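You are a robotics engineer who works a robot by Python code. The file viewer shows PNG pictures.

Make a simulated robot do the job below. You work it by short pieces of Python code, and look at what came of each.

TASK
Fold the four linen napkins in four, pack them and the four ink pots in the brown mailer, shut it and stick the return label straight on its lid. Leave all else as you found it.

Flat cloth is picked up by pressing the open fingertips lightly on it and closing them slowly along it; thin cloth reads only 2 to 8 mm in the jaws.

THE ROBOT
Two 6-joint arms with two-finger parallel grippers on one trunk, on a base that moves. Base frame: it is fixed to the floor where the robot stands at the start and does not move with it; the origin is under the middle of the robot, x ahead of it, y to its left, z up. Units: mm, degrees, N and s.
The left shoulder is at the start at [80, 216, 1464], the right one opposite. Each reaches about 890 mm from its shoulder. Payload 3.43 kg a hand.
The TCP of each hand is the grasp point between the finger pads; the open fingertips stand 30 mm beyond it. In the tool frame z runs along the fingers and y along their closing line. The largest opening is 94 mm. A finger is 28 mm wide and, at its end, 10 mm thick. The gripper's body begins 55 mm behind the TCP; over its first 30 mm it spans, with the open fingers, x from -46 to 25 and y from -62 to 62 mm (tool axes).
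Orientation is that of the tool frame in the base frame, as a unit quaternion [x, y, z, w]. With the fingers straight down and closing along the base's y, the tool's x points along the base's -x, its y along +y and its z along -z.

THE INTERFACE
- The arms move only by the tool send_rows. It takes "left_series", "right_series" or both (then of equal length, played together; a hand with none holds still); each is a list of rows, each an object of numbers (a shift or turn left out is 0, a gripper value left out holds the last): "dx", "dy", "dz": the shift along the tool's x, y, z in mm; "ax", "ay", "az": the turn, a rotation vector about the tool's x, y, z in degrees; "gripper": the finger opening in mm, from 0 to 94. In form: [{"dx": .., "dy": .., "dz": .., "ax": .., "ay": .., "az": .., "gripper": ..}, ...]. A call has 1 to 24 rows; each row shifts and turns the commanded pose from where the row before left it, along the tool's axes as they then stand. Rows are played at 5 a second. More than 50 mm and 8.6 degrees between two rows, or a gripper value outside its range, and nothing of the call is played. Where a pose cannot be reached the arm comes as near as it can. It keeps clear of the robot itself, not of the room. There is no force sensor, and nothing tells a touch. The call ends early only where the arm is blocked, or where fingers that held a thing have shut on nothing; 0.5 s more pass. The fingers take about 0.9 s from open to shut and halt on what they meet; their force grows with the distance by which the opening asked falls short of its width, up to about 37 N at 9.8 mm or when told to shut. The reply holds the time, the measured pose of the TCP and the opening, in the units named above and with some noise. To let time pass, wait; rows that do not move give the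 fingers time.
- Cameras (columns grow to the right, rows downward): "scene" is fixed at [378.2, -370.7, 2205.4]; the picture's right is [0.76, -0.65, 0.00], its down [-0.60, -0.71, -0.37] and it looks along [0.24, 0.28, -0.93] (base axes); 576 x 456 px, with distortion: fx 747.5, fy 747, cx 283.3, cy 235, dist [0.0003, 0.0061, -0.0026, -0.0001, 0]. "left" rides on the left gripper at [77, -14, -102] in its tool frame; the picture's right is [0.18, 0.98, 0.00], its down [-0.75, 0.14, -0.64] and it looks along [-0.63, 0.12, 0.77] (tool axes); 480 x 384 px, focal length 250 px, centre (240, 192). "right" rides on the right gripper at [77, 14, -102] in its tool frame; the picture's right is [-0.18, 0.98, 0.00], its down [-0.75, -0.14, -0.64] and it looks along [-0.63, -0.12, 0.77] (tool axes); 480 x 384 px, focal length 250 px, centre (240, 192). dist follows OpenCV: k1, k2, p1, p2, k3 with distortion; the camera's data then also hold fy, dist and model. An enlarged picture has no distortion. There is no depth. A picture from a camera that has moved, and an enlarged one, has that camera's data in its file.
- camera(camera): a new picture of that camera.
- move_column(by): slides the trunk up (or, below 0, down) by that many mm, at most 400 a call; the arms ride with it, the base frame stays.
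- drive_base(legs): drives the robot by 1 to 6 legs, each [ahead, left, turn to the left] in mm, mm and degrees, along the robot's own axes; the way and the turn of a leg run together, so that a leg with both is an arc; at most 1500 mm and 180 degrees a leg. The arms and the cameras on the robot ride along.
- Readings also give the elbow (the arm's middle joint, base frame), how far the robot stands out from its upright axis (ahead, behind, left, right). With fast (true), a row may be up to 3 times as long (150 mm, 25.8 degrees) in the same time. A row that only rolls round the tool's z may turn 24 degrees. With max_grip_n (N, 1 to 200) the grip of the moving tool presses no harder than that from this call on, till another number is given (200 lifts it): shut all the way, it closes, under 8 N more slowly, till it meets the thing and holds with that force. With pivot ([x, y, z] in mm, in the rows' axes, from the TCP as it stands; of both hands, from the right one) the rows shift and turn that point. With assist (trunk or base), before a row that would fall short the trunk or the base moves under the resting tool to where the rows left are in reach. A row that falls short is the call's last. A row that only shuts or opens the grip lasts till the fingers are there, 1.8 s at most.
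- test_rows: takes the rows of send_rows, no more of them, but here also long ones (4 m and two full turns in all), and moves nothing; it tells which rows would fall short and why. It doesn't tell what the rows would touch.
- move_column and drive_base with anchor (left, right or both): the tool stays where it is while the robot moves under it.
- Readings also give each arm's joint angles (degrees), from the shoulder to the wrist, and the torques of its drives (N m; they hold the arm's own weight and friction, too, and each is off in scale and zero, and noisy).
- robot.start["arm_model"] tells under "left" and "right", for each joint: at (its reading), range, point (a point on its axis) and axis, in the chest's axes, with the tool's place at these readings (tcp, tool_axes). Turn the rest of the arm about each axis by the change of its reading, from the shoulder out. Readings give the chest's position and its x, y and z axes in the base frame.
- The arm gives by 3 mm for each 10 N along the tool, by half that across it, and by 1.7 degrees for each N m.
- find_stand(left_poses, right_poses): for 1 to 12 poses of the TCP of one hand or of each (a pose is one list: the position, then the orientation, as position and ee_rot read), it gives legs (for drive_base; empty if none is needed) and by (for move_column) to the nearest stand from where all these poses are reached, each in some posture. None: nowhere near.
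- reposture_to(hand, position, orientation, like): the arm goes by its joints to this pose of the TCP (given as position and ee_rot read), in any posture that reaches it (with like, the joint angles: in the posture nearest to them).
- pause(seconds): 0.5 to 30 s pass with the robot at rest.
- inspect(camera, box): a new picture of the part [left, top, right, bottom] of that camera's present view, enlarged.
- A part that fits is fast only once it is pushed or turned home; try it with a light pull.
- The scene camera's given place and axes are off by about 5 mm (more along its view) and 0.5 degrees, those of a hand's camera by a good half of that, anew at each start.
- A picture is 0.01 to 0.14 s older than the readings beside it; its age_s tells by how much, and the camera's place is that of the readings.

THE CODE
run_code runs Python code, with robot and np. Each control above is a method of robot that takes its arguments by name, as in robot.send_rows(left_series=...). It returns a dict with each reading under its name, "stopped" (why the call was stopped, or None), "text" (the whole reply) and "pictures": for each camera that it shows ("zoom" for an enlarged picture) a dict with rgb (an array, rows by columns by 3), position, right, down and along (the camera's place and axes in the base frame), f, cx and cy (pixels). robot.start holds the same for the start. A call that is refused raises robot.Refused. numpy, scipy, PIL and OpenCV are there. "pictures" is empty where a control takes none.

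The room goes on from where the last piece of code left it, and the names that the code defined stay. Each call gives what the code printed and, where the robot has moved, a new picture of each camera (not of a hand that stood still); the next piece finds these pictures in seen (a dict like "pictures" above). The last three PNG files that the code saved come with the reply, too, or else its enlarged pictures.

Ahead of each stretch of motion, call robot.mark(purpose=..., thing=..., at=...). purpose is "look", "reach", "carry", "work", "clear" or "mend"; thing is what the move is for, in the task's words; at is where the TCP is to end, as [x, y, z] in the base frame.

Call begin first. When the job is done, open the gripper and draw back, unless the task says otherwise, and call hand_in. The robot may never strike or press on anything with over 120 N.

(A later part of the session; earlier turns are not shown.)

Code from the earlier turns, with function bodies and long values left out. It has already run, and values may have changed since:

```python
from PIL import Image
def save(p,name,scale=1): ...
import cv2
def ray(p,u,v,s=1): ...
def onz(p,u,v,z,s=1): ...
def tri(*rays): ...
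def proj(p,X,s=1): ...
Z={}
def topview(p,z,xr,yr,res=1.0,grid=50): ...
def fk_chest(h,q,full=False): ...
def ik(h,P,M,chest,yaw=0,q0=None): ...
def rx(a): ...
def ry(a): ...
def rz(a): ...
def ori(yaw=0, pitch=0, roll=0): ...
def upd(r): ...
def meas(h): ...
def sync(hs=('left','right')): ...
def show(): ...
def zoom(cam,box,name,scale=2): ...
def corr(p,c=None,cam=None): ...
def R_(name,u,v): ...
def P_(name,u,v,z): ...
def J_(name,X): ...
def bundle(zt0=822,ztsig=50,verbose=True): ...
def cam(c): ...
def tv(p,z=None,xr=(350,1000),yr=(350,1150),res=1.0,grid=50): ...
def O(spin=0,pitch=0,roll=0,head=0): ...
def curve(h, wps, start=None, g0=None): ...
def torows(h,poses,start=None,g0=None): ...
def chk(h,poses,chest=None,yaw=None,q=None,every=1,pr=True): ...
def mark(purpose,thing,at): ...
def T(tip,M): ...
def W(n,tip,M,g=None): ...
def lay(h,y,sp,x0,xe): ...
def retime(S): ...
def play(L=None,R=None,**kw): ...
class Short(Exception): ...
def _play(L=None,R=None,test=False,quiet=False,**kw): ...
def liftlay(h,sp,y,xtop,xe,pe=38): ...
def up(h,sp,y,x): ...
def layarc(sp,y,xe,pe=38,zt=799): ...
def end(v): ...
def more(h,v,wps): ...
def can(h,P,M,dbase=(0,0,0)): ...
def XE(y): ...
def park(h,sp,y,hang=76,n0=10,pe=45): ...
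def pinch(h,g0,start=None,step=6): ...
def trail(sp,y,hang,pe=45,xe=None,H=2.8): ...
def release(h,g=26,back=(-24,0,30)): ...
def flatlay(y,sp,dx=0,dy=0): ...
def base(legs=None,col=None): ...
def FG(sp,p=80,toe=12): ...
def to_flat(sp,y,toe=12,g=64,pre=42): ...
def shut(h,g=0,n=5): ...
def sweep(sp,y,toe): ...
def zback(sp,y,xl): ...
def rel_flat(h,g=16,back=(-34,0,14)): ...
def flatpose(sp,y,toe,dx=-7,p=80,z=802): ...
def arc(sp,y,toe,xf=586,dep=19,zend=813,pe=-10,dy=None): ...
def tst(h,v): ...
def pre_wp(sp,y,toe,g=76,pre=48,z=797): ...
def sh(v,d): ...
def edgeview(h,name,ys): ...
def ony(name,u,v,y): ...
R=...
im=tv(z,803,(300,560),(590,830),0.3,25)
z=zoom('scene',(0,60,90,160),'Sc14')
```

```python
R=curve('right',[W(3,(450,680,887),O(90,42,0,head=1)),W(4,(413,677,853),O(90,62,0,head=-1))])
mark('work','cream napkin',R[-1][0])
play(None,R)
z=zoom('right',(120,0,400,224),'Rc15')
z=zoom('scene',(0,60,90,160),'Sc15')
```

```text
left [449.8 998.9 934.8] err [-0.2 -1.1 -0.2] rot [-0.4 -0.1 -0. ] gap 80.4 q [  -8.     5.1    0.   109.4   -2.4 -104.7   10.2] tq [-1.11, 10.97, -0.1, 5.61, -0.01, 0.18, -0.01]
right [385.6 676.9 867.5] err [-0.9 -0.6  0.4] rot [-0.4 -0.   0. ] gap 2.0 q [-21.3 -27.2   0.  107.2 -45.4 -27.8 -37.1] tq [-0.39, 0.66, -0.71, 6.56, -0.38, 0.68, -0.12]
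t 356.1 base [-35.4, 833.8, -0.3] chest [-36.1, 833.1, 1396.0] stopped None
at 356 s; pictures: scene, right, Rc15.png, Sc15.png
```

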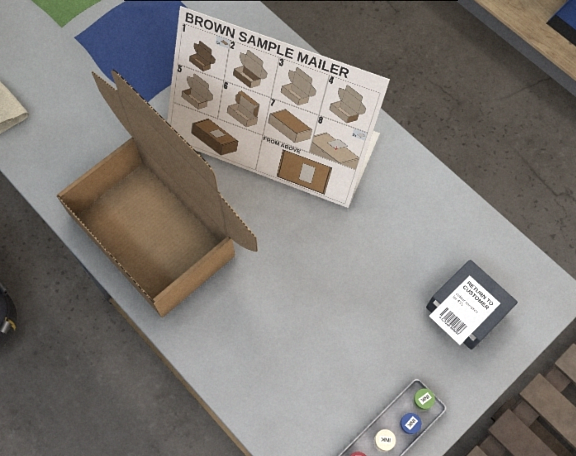

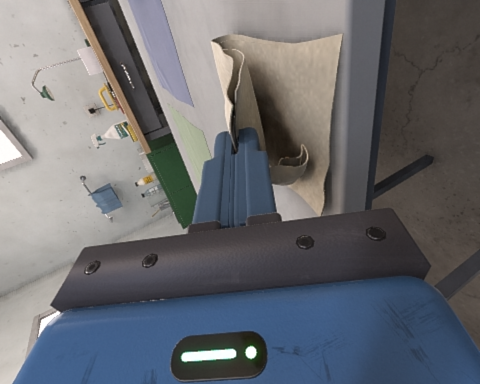

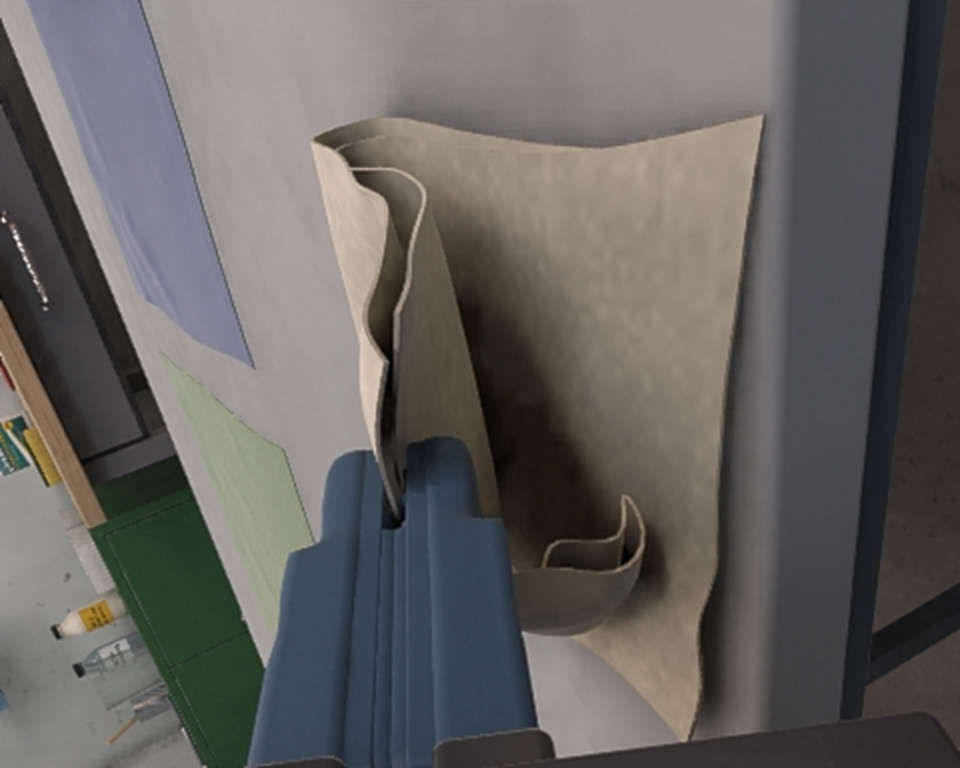

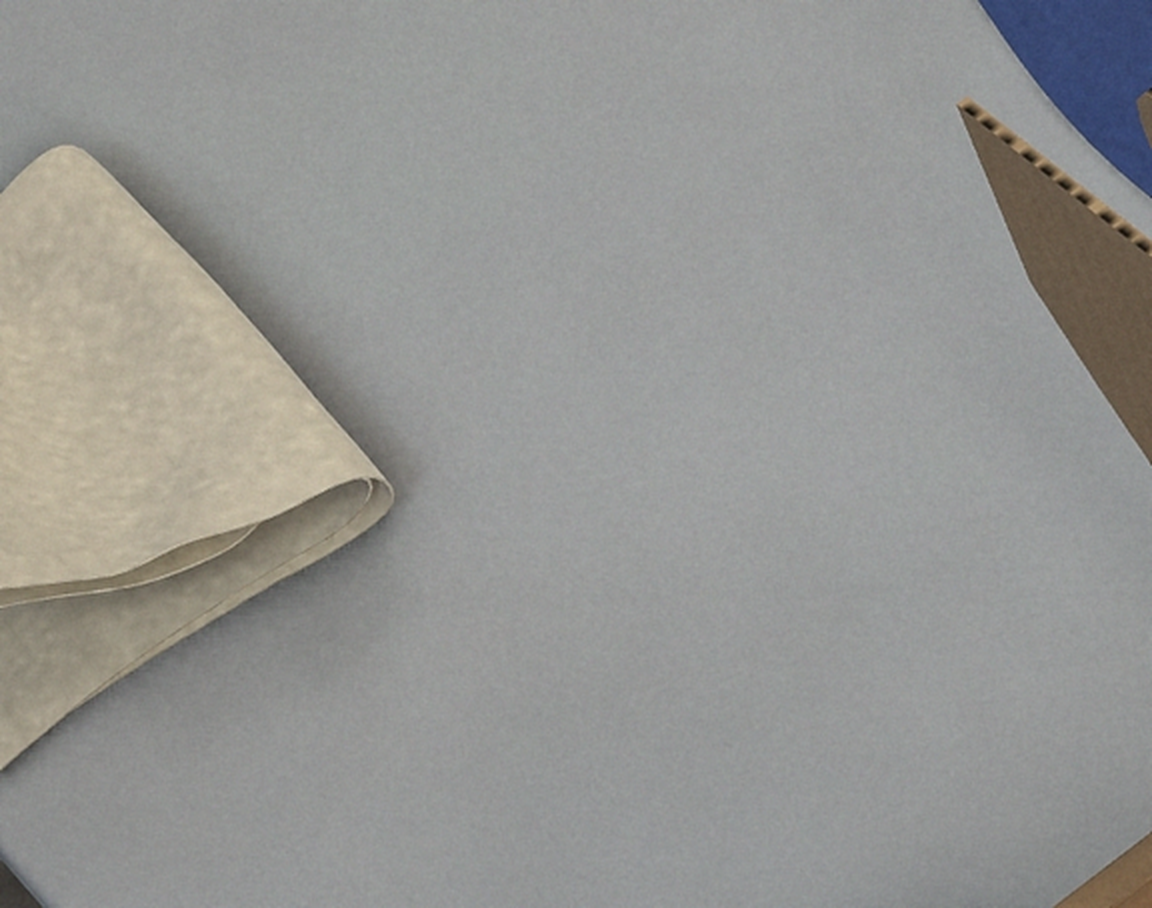

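```python
P,M=meas('right')
def ontool(name,u,v,zt,P,M):
    o,d=R_(name,u,v);n=M[:,2];return o+d*((P+zt*n-o)@n)/(d@n)
for n,uv in dict(tip=(627,495),bot=(643,545),hemside=(560,572),hemin=(513,570),side=(560,635)).items():
    print(n,[ontool('Rc15',*uv,zt,P,M) for zt in (11,30,50)],P_('Rc15',*uv,806))
def LF(tip,M,g=90): return T(np.array(tip,float)+M[:,1]*(g/2+5),M)
ML=O(0,65,0,head=-30)
L=curve('left',[(8,(380,900,900),O(0,40,0,head=-18),90),(7,LF((366,738,848),ML),ML,90)])
chk('left',L);print(tst('left',L))
L2=more('left',L,[(4,LF((424,708,832),ML),ML,90)]);print(tst('left',L2))
```

```text
tip [array([378.8, 668.2, 832.2]), array([394.1, 679.3, 820.2]), array([410.2, 691. , 807.5])] [412.1 692.4 806. ]
bot [array([377.9, 677.6, 830.2]), array([393.1, 690.2, 817.9]), array([409. , 703.6, 804.9])] [407.6 702.4 806. ]
hemside [array([384.3, 680.1, 841.8]), array([400.4, 693.2, 831.4]), array([417.5, 707. , 820.4])] [439.8 725.  806. ]
hemin [array([387.7, 678.2, 848.3]), array([404.5, 691. , 838.9]), array([422.1, 704.5, 829.1])] [463.5 736.  806. ]
side [array([385. , 693. , 842.7]), array([401.3, 708.2, 832.4]), array([418.4, 724.2, 821.6])] [443.1 747.3 806. ]
left ik err max 0.0 at 13 min [ -44.5  -21.1   97.9  -41.7 -100.5    8.6] max [ -9.2   1.1 120.2  -1.8 -20.4  46.2] end [-44.5 -18.2  97.9 -41.7 -20.4  46.2]
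every row is in reach
every row is in reach
at 356 s; pictures: scene
```

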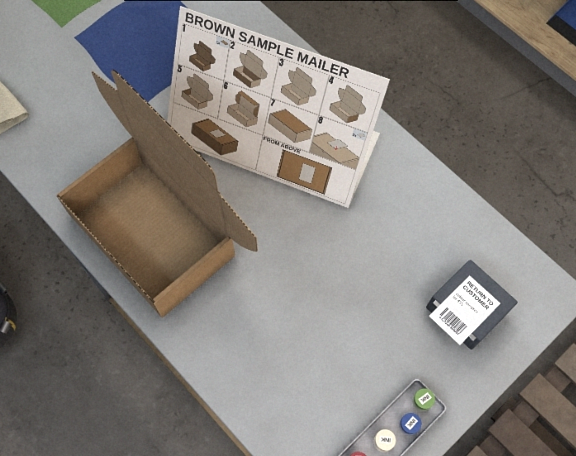

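```python
ML=O(0,66,0,head=-45)
L=curve('left',[(8,(375,905,895),O(0,40,0,head=-25),90),(6,LF((362,745,842),ML),ML,90),(3,LF((372,706,834),ML),ML,90)])
R=curve('right',[(10,None,None,None),W(7,(418,677,866),O(90,62,0,head=-1))])
chk('left',L)
print(robot.test_rows(left_series=torows('left',L),right_series=torows('right',R))['text'])
L2=more('left',L,[(4,LF((426,676,832),ML),ML,90)]);R2=R+[R[-1]]*4
print(robot.test_rows(left_series=torows('left',L2),right_series=torows('right',R2))['text'])
```

```text
left ik err max 0.0 at 11 min [ -36.1  -21.2   89.8   -1.2 -100.4  -51.9] max [ -8.7   0.7 121.1  47.2 -14.2   8.1] end [-36.1 -12.2  89.8  34.  -14.2 -36.7]
every row is in reach
every row is in reach
at 356 s; pictures: scene
```

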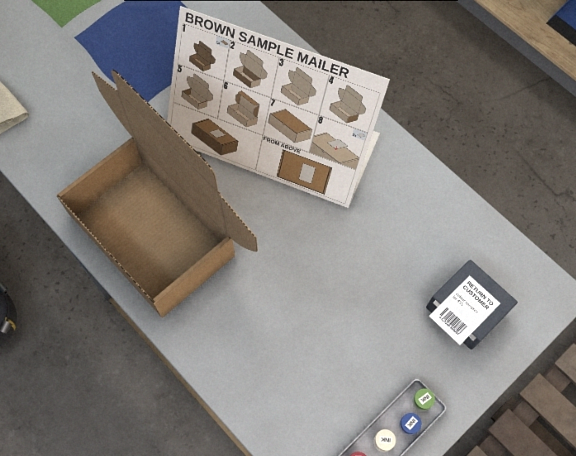

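```python
ML=O(0,58,0,head=-45)
L=curve('left',[(8,(380,905,900),O(0,36,0,head=-25),90),(6,LF((362,745,842),ML),ML,90),(3,LF((374,708,832),ML),ML,90)])
R=curve('right',[(10,None,None,None),W(7,(418,677,866),O(90,62,0,head=-1))])
mark('mend','cream napkin',L[-1][0])
play(L,R)
z=zoom('left',(0,0,480,384),'Lc16')
z=zoom('right',(120,0,400,224),'Rc16')
```

```text
left [390.2 760.1 847.3] err [-1.2 -1.2 -0.6] rot [0.  0.1 0. ] gap 90.4 q [-36.5 -11.    0.   93.7  16.4 -26.  -19.3] tq [-0.37, 6.91, -0.2, 7.01, 0.29, 0.83, 0.03]
right [390.9 676.3 880.3] err [-0.6 -1.2  0.2] rot [-0.2  0.1  0.1] gap 2.0 q [-20.6 -27.    0.  109.3 -42.1 -28.8 -41. ] tq [-0.29, 0.84, -0.71, 7.02, -0.47, 0.82, -0.07]
t 360.1 base [-35.3, 833.8, -0.3] chest [-36.0, 833.2, 1396.0] stopped None
at 360 s; pictures: scene, right, left, Lc16.png, Rc16.png
```

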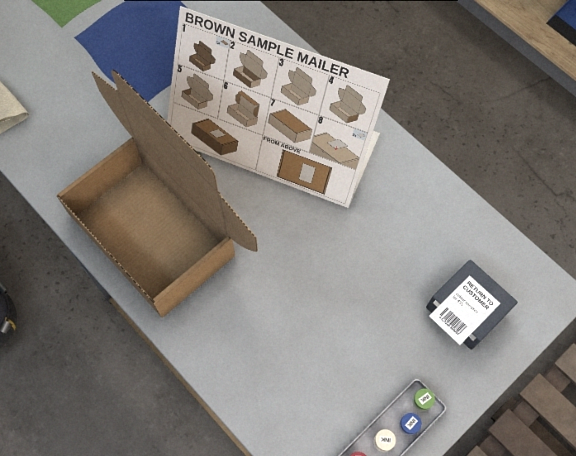

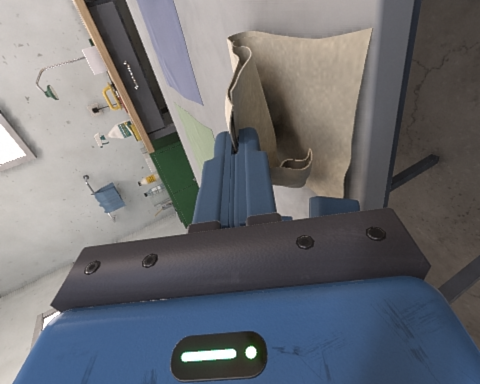

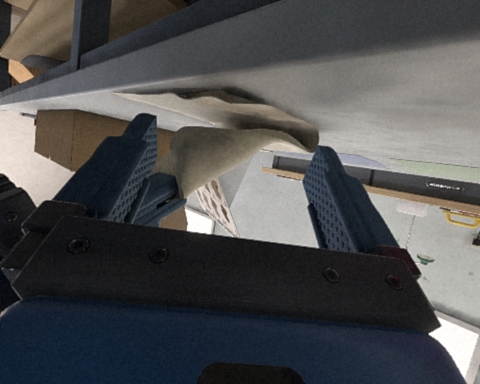

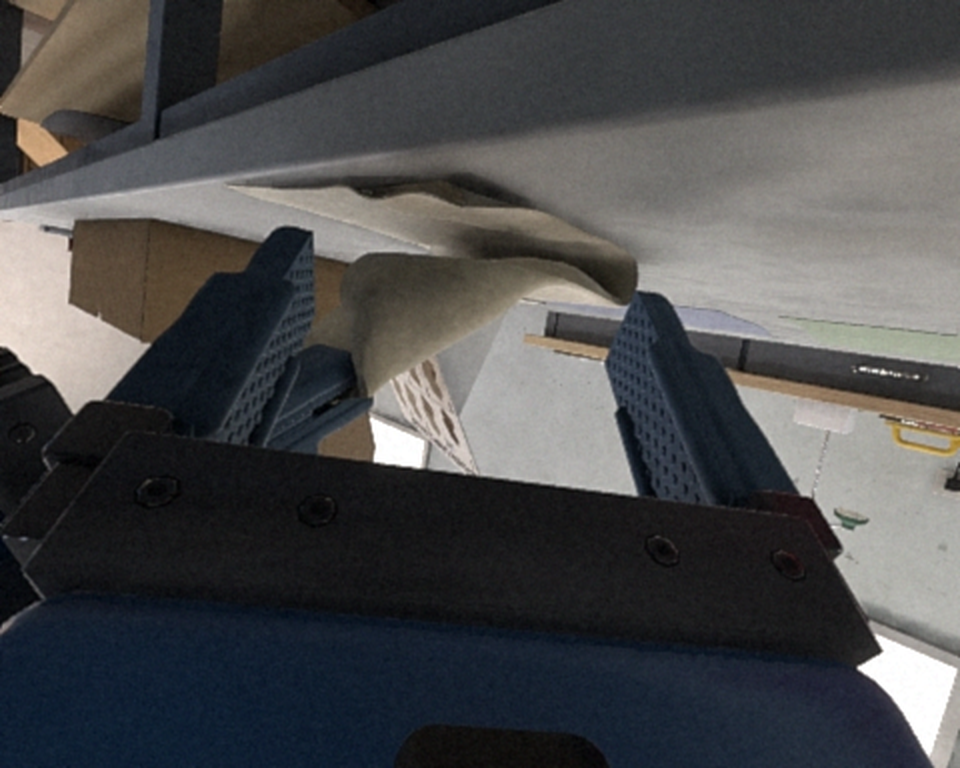

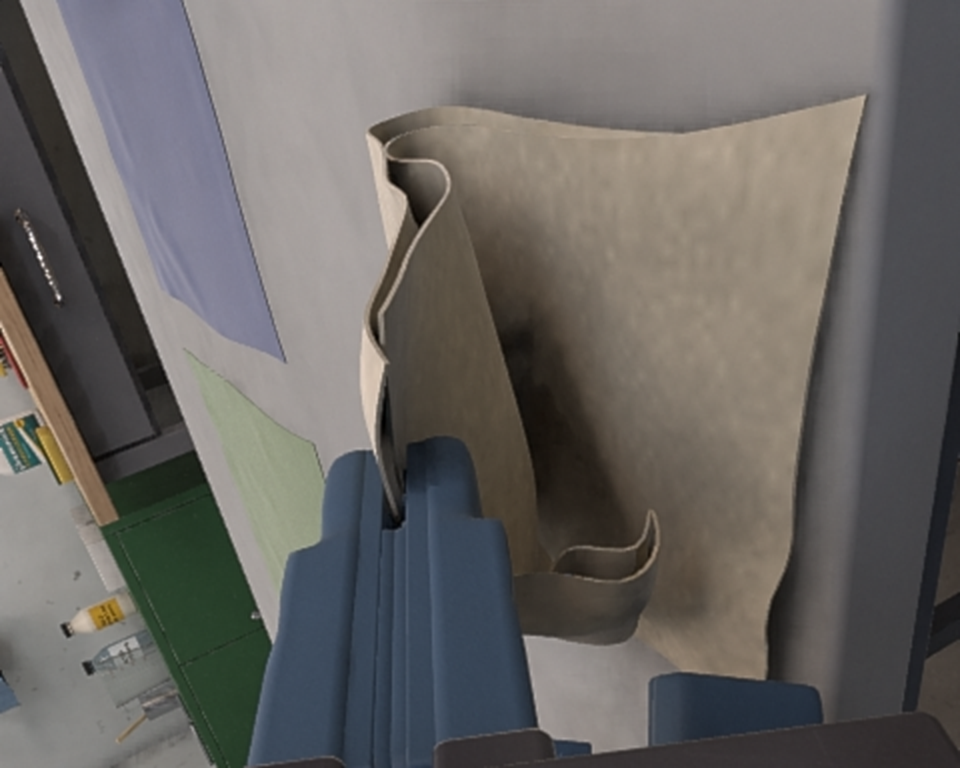

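```python
a=np.array(Image.open('Lc16.png').convert('RGB'))
cols=[(255,0,0),(255,255,0),(0,255,0),(0,255,255),(255,0,255)]
for (u,v),c in zip([(515,575),(600,582),(642,568),(658,535),(651,511)],cols):
    o,d=R_('Rc16',u,v)
    for x in range(390,445,5):
        X=o+d*(x-o[0])/d[0];uv=J_('Lc16',X[None])[0]
        cv2.circle(a,(int(uv[0]),int(uv[1])),3 if x%20==0 else 1,c,-1)
    print((u,v),[ (o+d*(x-o[0])/d[0]).round(0).tolist() for x in (400,410,420,430)])
Image.fromarray(a[180:460,260:620]).resize((1080,840),Image.LANCZOS).save('t.png')
```

```text
(515, 575) [[400.0, 684.0, 857.0], [410.0, 692.0, 852.0], [420.0, 700.0, 846.0], [430.0, 707.0, 841.0]]
(600, 582) [[400.0, 694.0, 840.0], [410.0, 703.0, 833.0], [420.0, 712.0, 825.0], [430.0, 720.0, 818.0]]
(642, 568) [[400.0, 696.0, 830.0], [410.0, 705.0, 822.0], [420.0, 713.0, 814.0], [430.0, 722.0, 806.0]]
(658, 535) [[400.0, 690.0, 826.0], [410.0, 699.0, 818.0], [420.0, 707.0, 809.0], [430.0, 715.0, 801.0]]
(651, 511) [[400.0, 685.0, 828.0], [410.0, 692.0, 819.0], [420.0, 700.0, 811.0], [430.0, 708.0, 803.0]]
at 360 s; pictures: t.png
```

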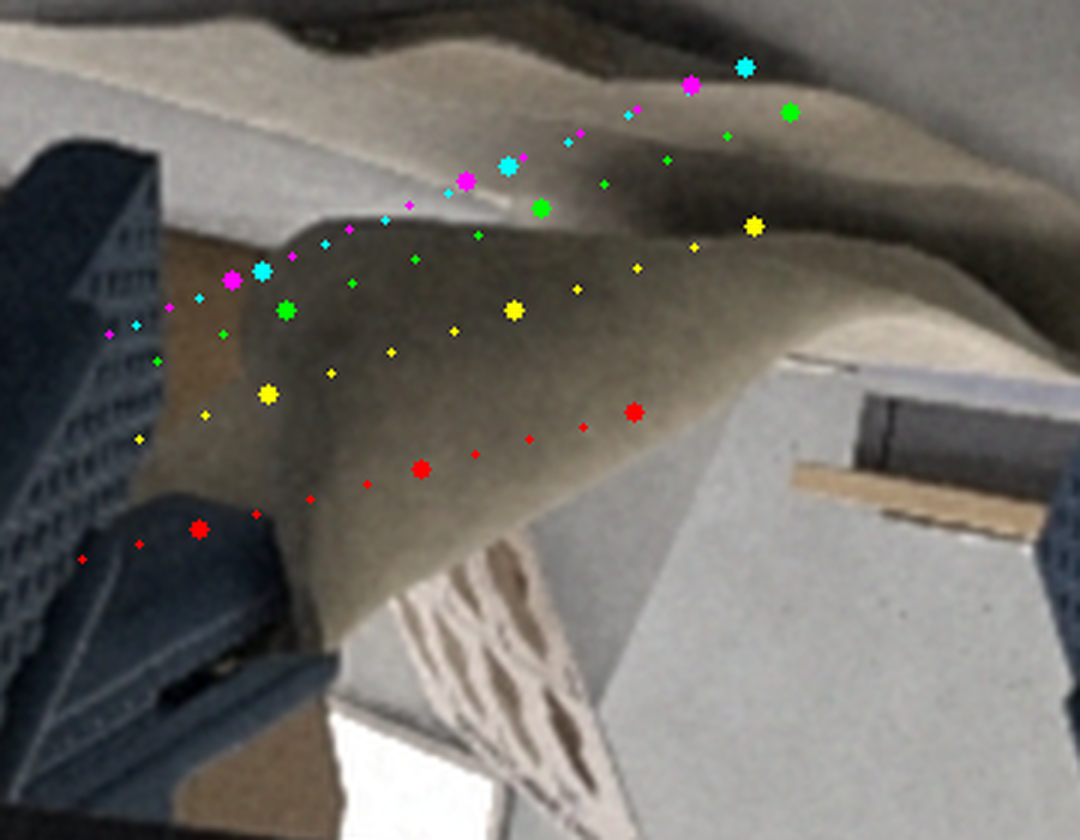

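```python
MZ=O(0,50,0,head=-88)
L=curve('left',[W(3,(408,785,838),O(0,55,0,head=-55),60),W(5,(464,792,824),MZ,0),W(2,(465,785,822),MZ,0)])
R=curve('right',[(2,None,None,None),W(8,(434,677,885),O(90,55,0,head=-1))])
chk('left',L)
mark('mend','cream napkin',L[-1][0])
play(L,R)
z=zoom('left',(100,0,400,240),'Lc17')
z=zoom('right',(120,0,400,224),'Rc17')
z=zoom('scene',(0,60,90,160),'Sc17')
```

```text
left ik err max 0.0 at 0 min [-30.7 -12.6  70.8  28.6 -76.2 -87.1] max [-10.2  12.   97.7  50.5 -31.3 -34.7] end [-11.1  12.   70.8  50.4 -75.1 -86.9]
left [463.8 807.4 840.7] err [-0.4 -0.6 -0.6] rot [-0.  -0.   0.2] gap 0.0 q [-11.4  12.    0.   70.8  50.4 -75.  -87.1] tq [-0.96, 13.42, -0.54, 5.69, 0.91, 0.01, 0.08]
right [409.5 676.4 902.6] err [ 0.1 -1.   0.4] rot [ 0.  -0.   0.1] gap 2.0 q [-17.5 -23.6   0.  115.  -23.4 -40.2 -60.9] tq [0.12, 1.54, -0.76, 6.67, -0.24, 0.85, -0.13]
t 362.5 base [-35.4, 833.9, -0.3] chest [-35.6, 833.1, 1396.0] stopped None
at 363 s; pictures: scene, right, left, Lc17.png, Rc17.png, Sc17.png
```

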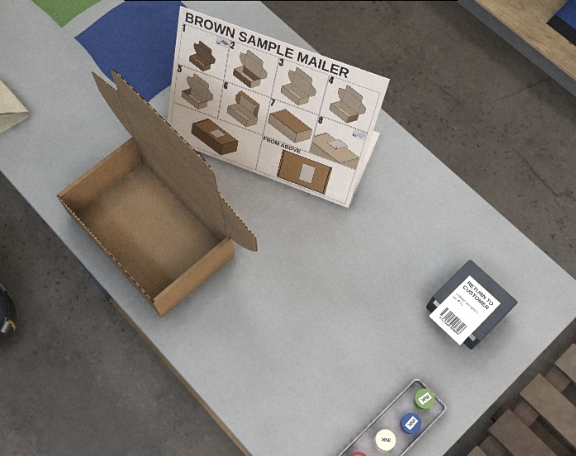

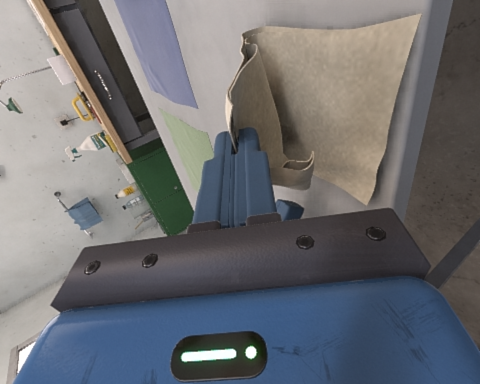

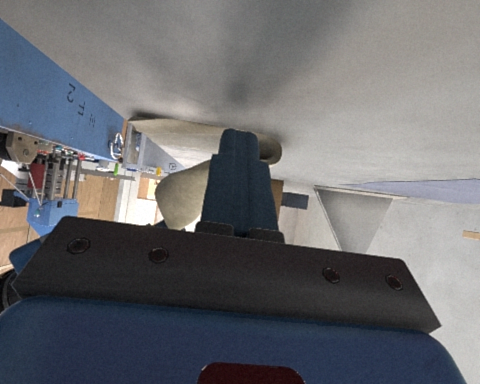

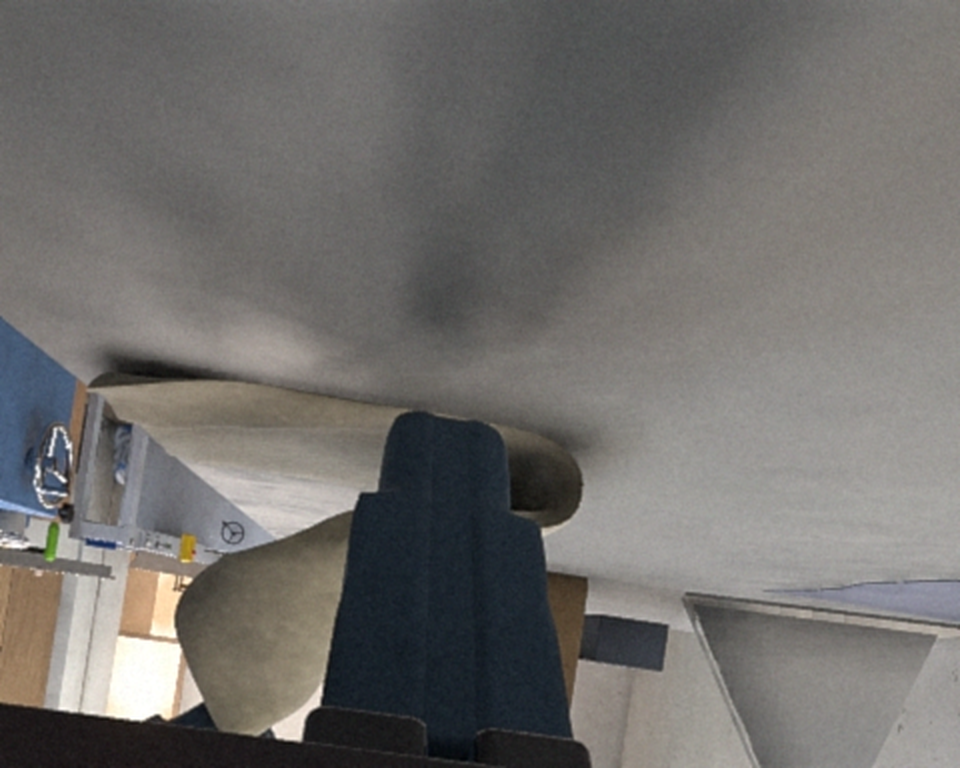

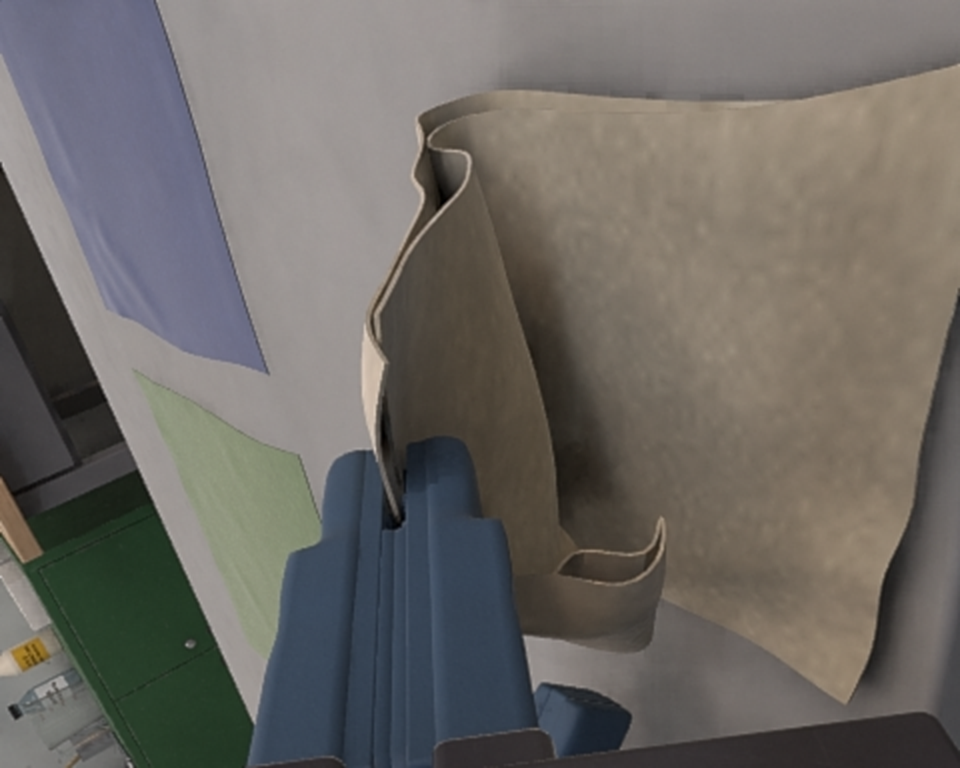

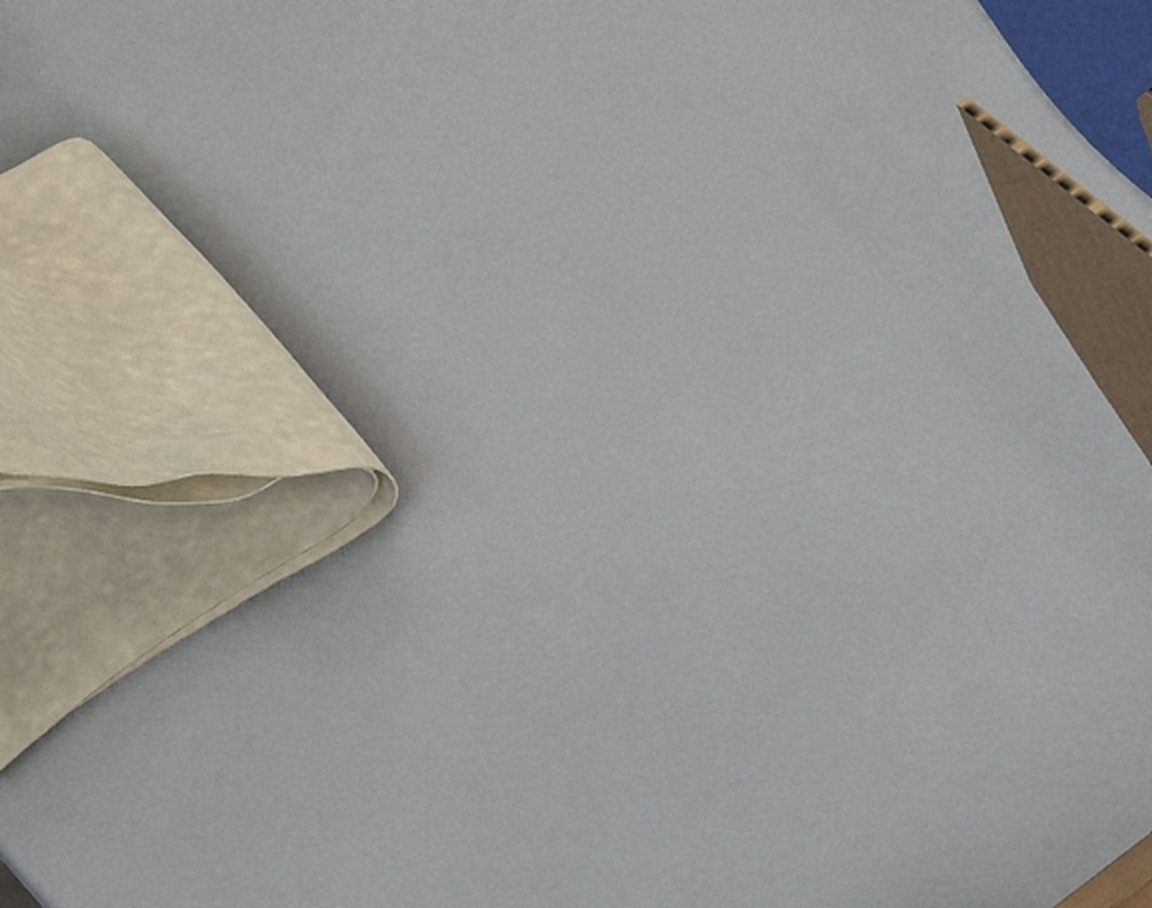

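```python
for uv,ys in [((178,615),(690,700)),((205,565),(695,710)),((280,535),(720,740)),((350,512),(740,752)),((545,527),(745,755)),((582,485),(745,755)),((250,383),(750,755)),((90,383),(750,755))]:
    print(uv,[ony('Lc17',*uv,y) for y in ys])
print(tri(R_('Lc17',280,535),R_('Rc17',645,648)))
print([P_('Sc17',80,138,z) for z in (812,820)],[P_('Sc17',397,490,z) for z in (808,812)])
```

```text
(178, 615) [array([405.7, 690. , 854.3]), array([407.4, 700. , 854. ])]
(205, 565) [array([411.9, 695. , 839. ]), array([414.1, 710. , 839.5])]
(280, 535) [array([432.9, 720. , 829.3]), array([434.3, 740. , 830.9])]
(350, 512) [array([449.5, 740. , 823. ]), array([449.4, 752. , 824.5])]
(545, 527) [array([495.6, 745. , 819.7]), array([493. , 755. , 821.1])]
(582, 485) [array([503.2, 745. , 808.3]), array([500.1, 755. , 810.3])]
(250, 383) [array([423.9, 750. , 799.8]), array([424.5, 755. , 801.1])]
(90, 383) [array([391.2, 750. , 806. ]), array([392.7, 755. , 807.1])]
(array([434. , 740.4, 830.7]), array([0.5, 0.5]))
[array([501.5, 754.4, 812. ]), array([500.8, 748. , 820. ])] [array([507. , 624.7, 808. ]), array([506.6, 621.9, 812. ])]
at 363 s; pictures: none, as the robot has not moved
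```

```python
def LS(tip,M,g=90):
    up=M[:,1]*np.sign(M[2,1]);return T(np.array(tip,float)+up*(g/2+5),M)
MS=O(90,79,0,head=-88)
L=curve('left',[W(4,(458,795,868),O(30,60,0,head=-88),30),W(5,(446,790,880),O(72,74,0,head=-88),80),(4,LS((440,772,819),MS),MS,90)])
R=curve('right',[(4,None,None,None),W(9,(443,677,894),O(90,52,0,head=-1))])
chk('left',L)
L2=more('left',L,[(3,LS((440,708,819),MS),MS,90),(3,LS((412,712,868),MS),MS,90)]);chk('left',L2)
print(robot.test_rows(left_series=torows('left',L2),right_series=torows('right',R+[R[-1]]*6))['text'])
```

```text
left ik err max 0.0 at 4 min [ -9.7   8.5  61.9  52.7 -81.5 -79.6] max [ -4.4  11.3  76.9  82.4 -77.1 -16.1] end [ -7.8  10.1  61.9  82.4 -77.1 -16.1]
left ik err max 0.0 at 16 min [-17.5   4.7  58.2  52.7 -81.5 -79.6] max [ -4.4  12.9  78.2  85.3 -68.5  -3.5] end [-17.5   4.7  78.2  80.9 -69.3  -3.5]
every row is in reach
at 363 s; pictures: scene
```

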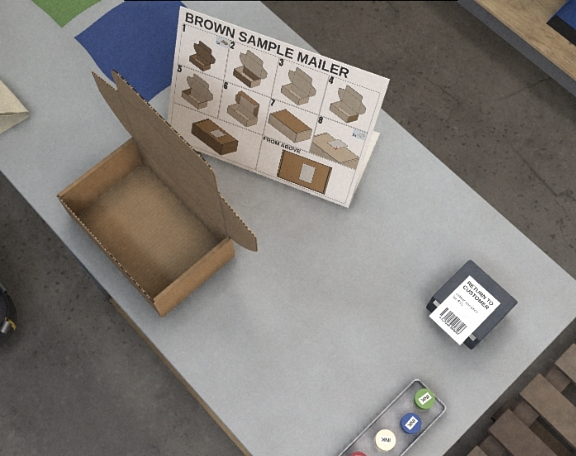

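```python
L=curve('left',[W(4,(458,795,862),O(30,60,0,head=-88),24),W(5,(446,790,872),O(72,74,0,head=-88),62),(4,LS((440,770,820),MS,70),MS,70)])
R=curve('right',[(4,None,None,None),W(9,(443,677,894),O(90,52,0,head=-1))])
mark('mend','cream napkin',L[-1][0])
play(L,R)
z=zoom('left',(100,0,400,240),'Lc18')
z=zoom('right',(120,0,400,224),'Rc18')
```

```text
left [438.4 790.8 864. ] err [-0.8 -1.  -1. ] rot [0.1 0.1 0.1] gap 69.9 q [ -8.2  11.1   0.   58.6  83.1 -76.9 -18.6] tq [-1.07, 12.45, -0.44, 5.74, 1.12, -0.32, 0.0]
right [419.3 675.8 912.7] err [-0.1 -1.6  0.2] rot [-0.1 -0.1 -0.1] gap 2.0 q [-16.1 -21.3   0.  116.9 -18.4 -46.4 -66.6] tq [-0.07, 2.15, -0.62, 6.92, -0.27, 1.07, -0.1]
t 365.8 base [-35.4, 833.8, -0.3] chest [-35.6, 833.0, 1396.0] stopped None
at 366 s; pictures: scene, right, left, Lc18.png, Rc18.png
```

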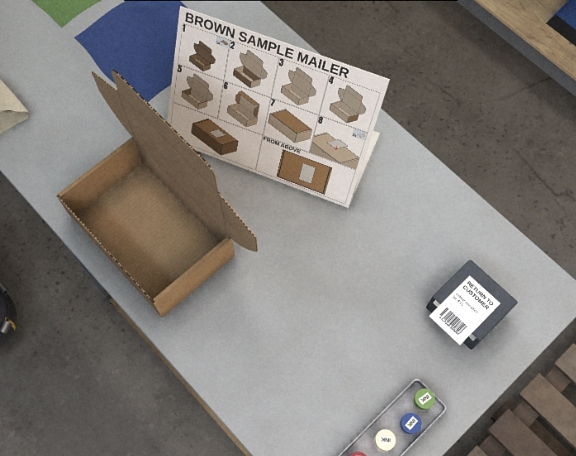

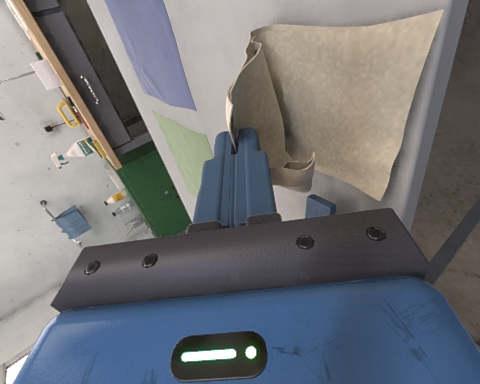

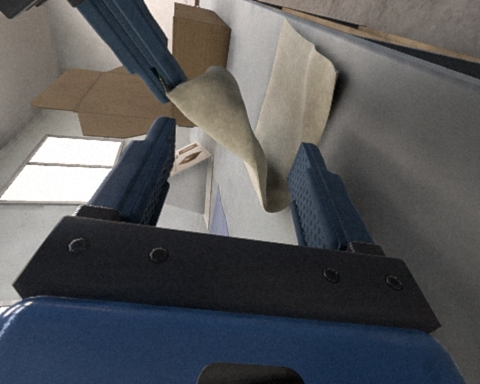

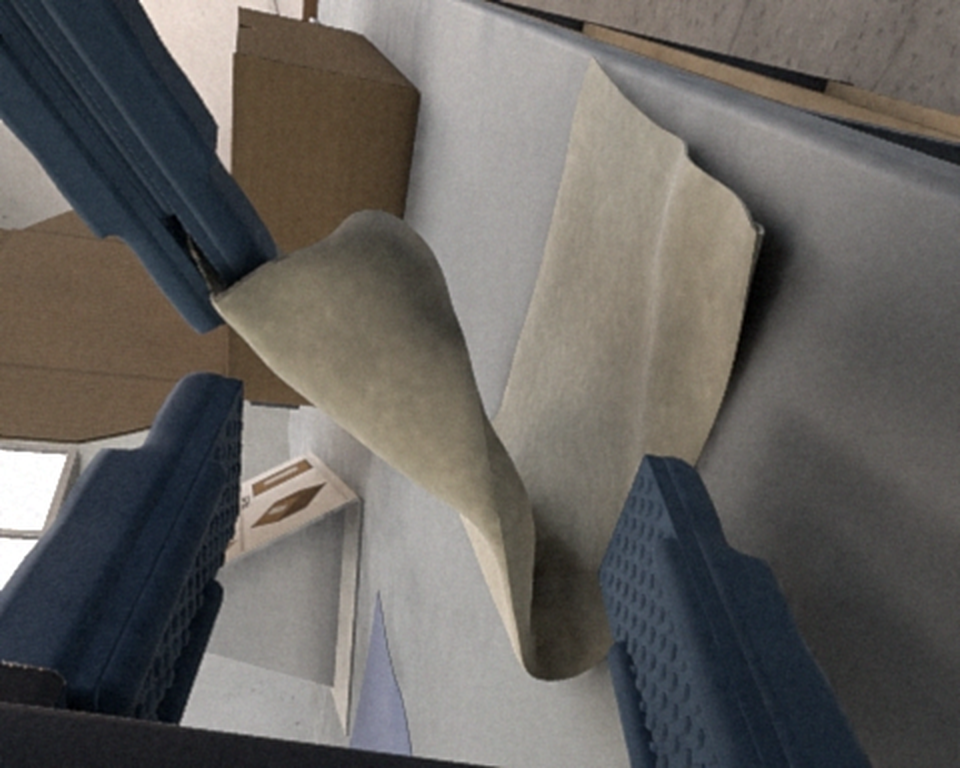

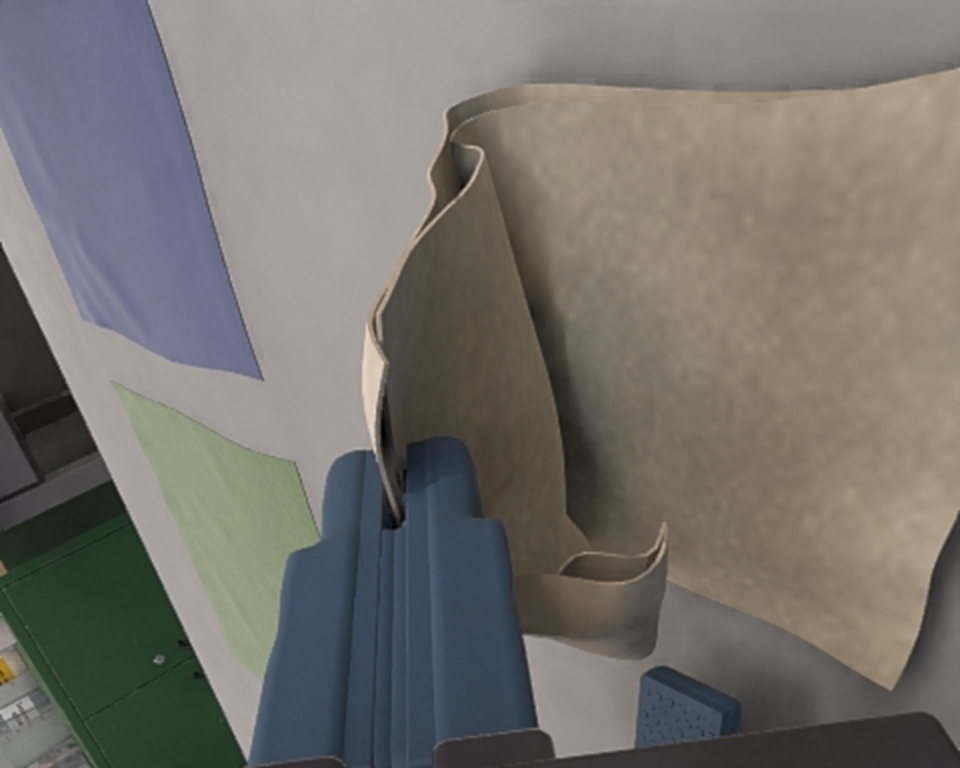

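```python
L=curve('left',[(4,LS((449,719,821),MS,70),MS,70),(3,LS((446,718,846),MS,70),MS,70),(4,LS((424,720,872),MS,70),MS,70),(3,LS((416,728,882),MS,70),MS,70)])
mark('mend','cream napkin',L[-1][0])
play(L)
z=zoom('left',(100,0,400,240),'Lc19')
z=zoom('right',(120,0,400,224),'Rc19')
```

```text
left [414.2 749.2 926.3] err [-1.  -0.6 -0.7] rot [-0.   0.3  0.3] gap 69.9 q [-15.    4.5   0.   79.1  80.5 -72.2  -3.5] tq [-0.13, 11.65, -0.48, 5.43, 1.37, -0.16, -0.02]
right [419.  676.  912.6] err [-0.4 -1.4  0.1] rot [ 0.  -0.2 -0.1] gap 2.0 q [-16.1 -21.3   0.  116.9 -18.4 -46.3 -66.5] tq [-0.25, 2.28, -0.7, 7.07, -0.3, 0.93, -0.07]
t 369.0 base [-35.4, 833.9, -0.3] chest [-36.0, 833.3, 1396.0] stopped None
at 369 s; pictures: scene, left, Lc19.png, Rc19.png
```

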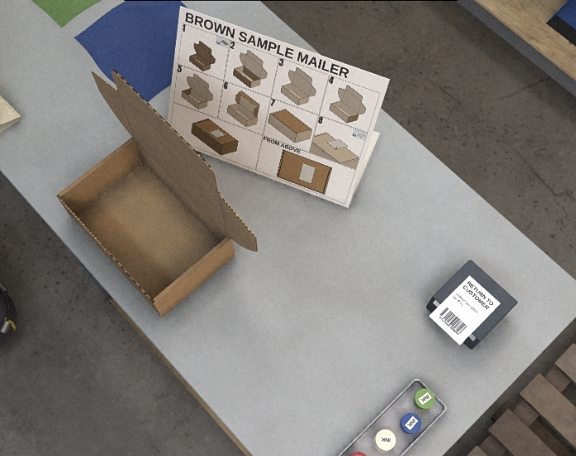

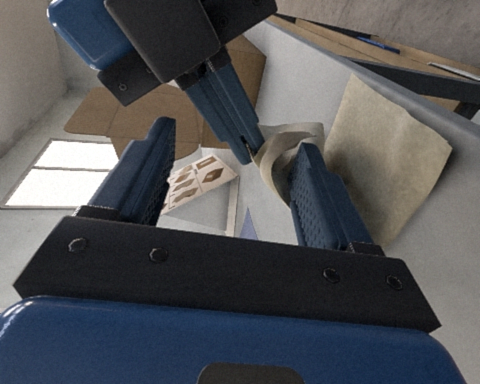

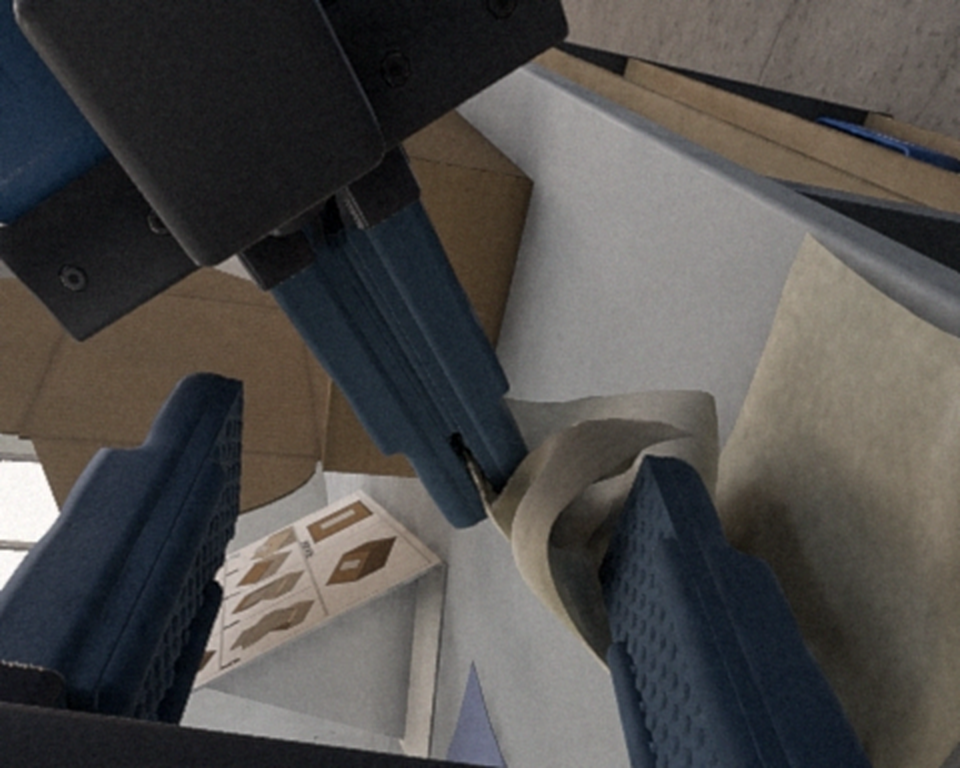

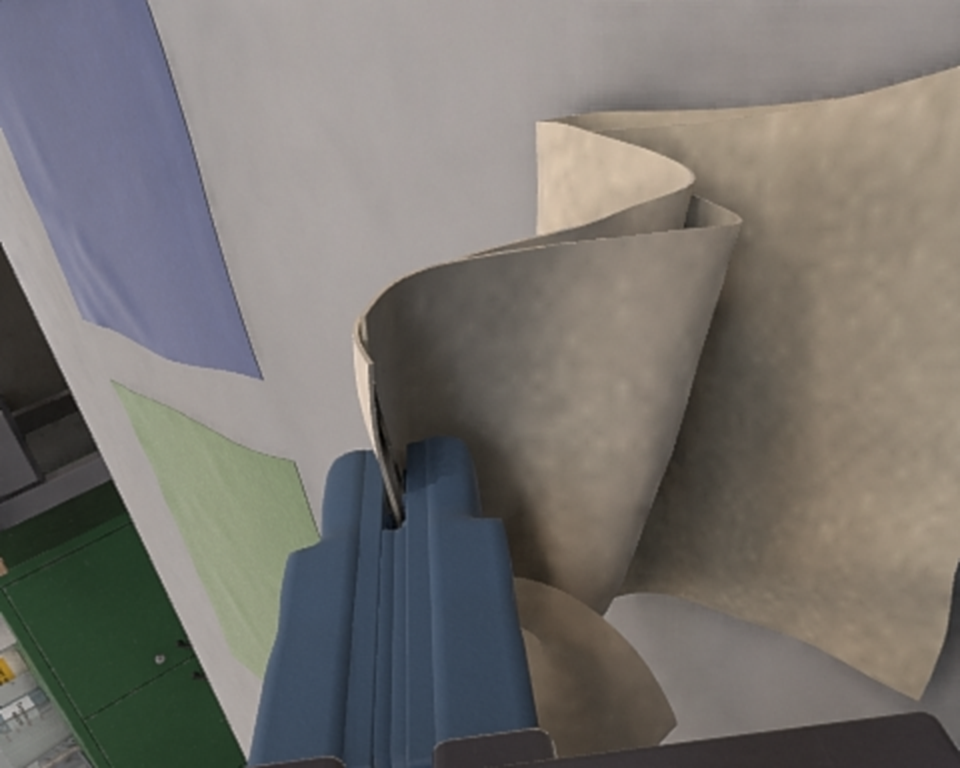

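```python
print(tri(R_('Lc19',690,435),R_('Rc19',677,725)))
print('lower corners',P_('Rc19',920,698,805),P_('Rc18',892,688,805),P_('Lc19',808,235,802),P_('Lc18',592,58,802))
print('fold',P_('Rc19',540,122,803))
z=zoom('scene',(0,60,90,160),'Sc19')
z=zoom('left',(230,100,370,212),'Lc19b')
z=zoom('right',(200,120,400,280),'Rc19b')
```

```text
(array([402. , 717.2, 873. ]), array([0.2, 0.2]))
lower corners [388.5 751.2 805. ] [395.1 751.8 805. ] [385.2 625.9 802. ] [383.8 629.  802. ]
fold [496.7 634.3 803. ]
at 369 s; pictures: Sc19.png, Lc19b.png, Rc19b.png
```

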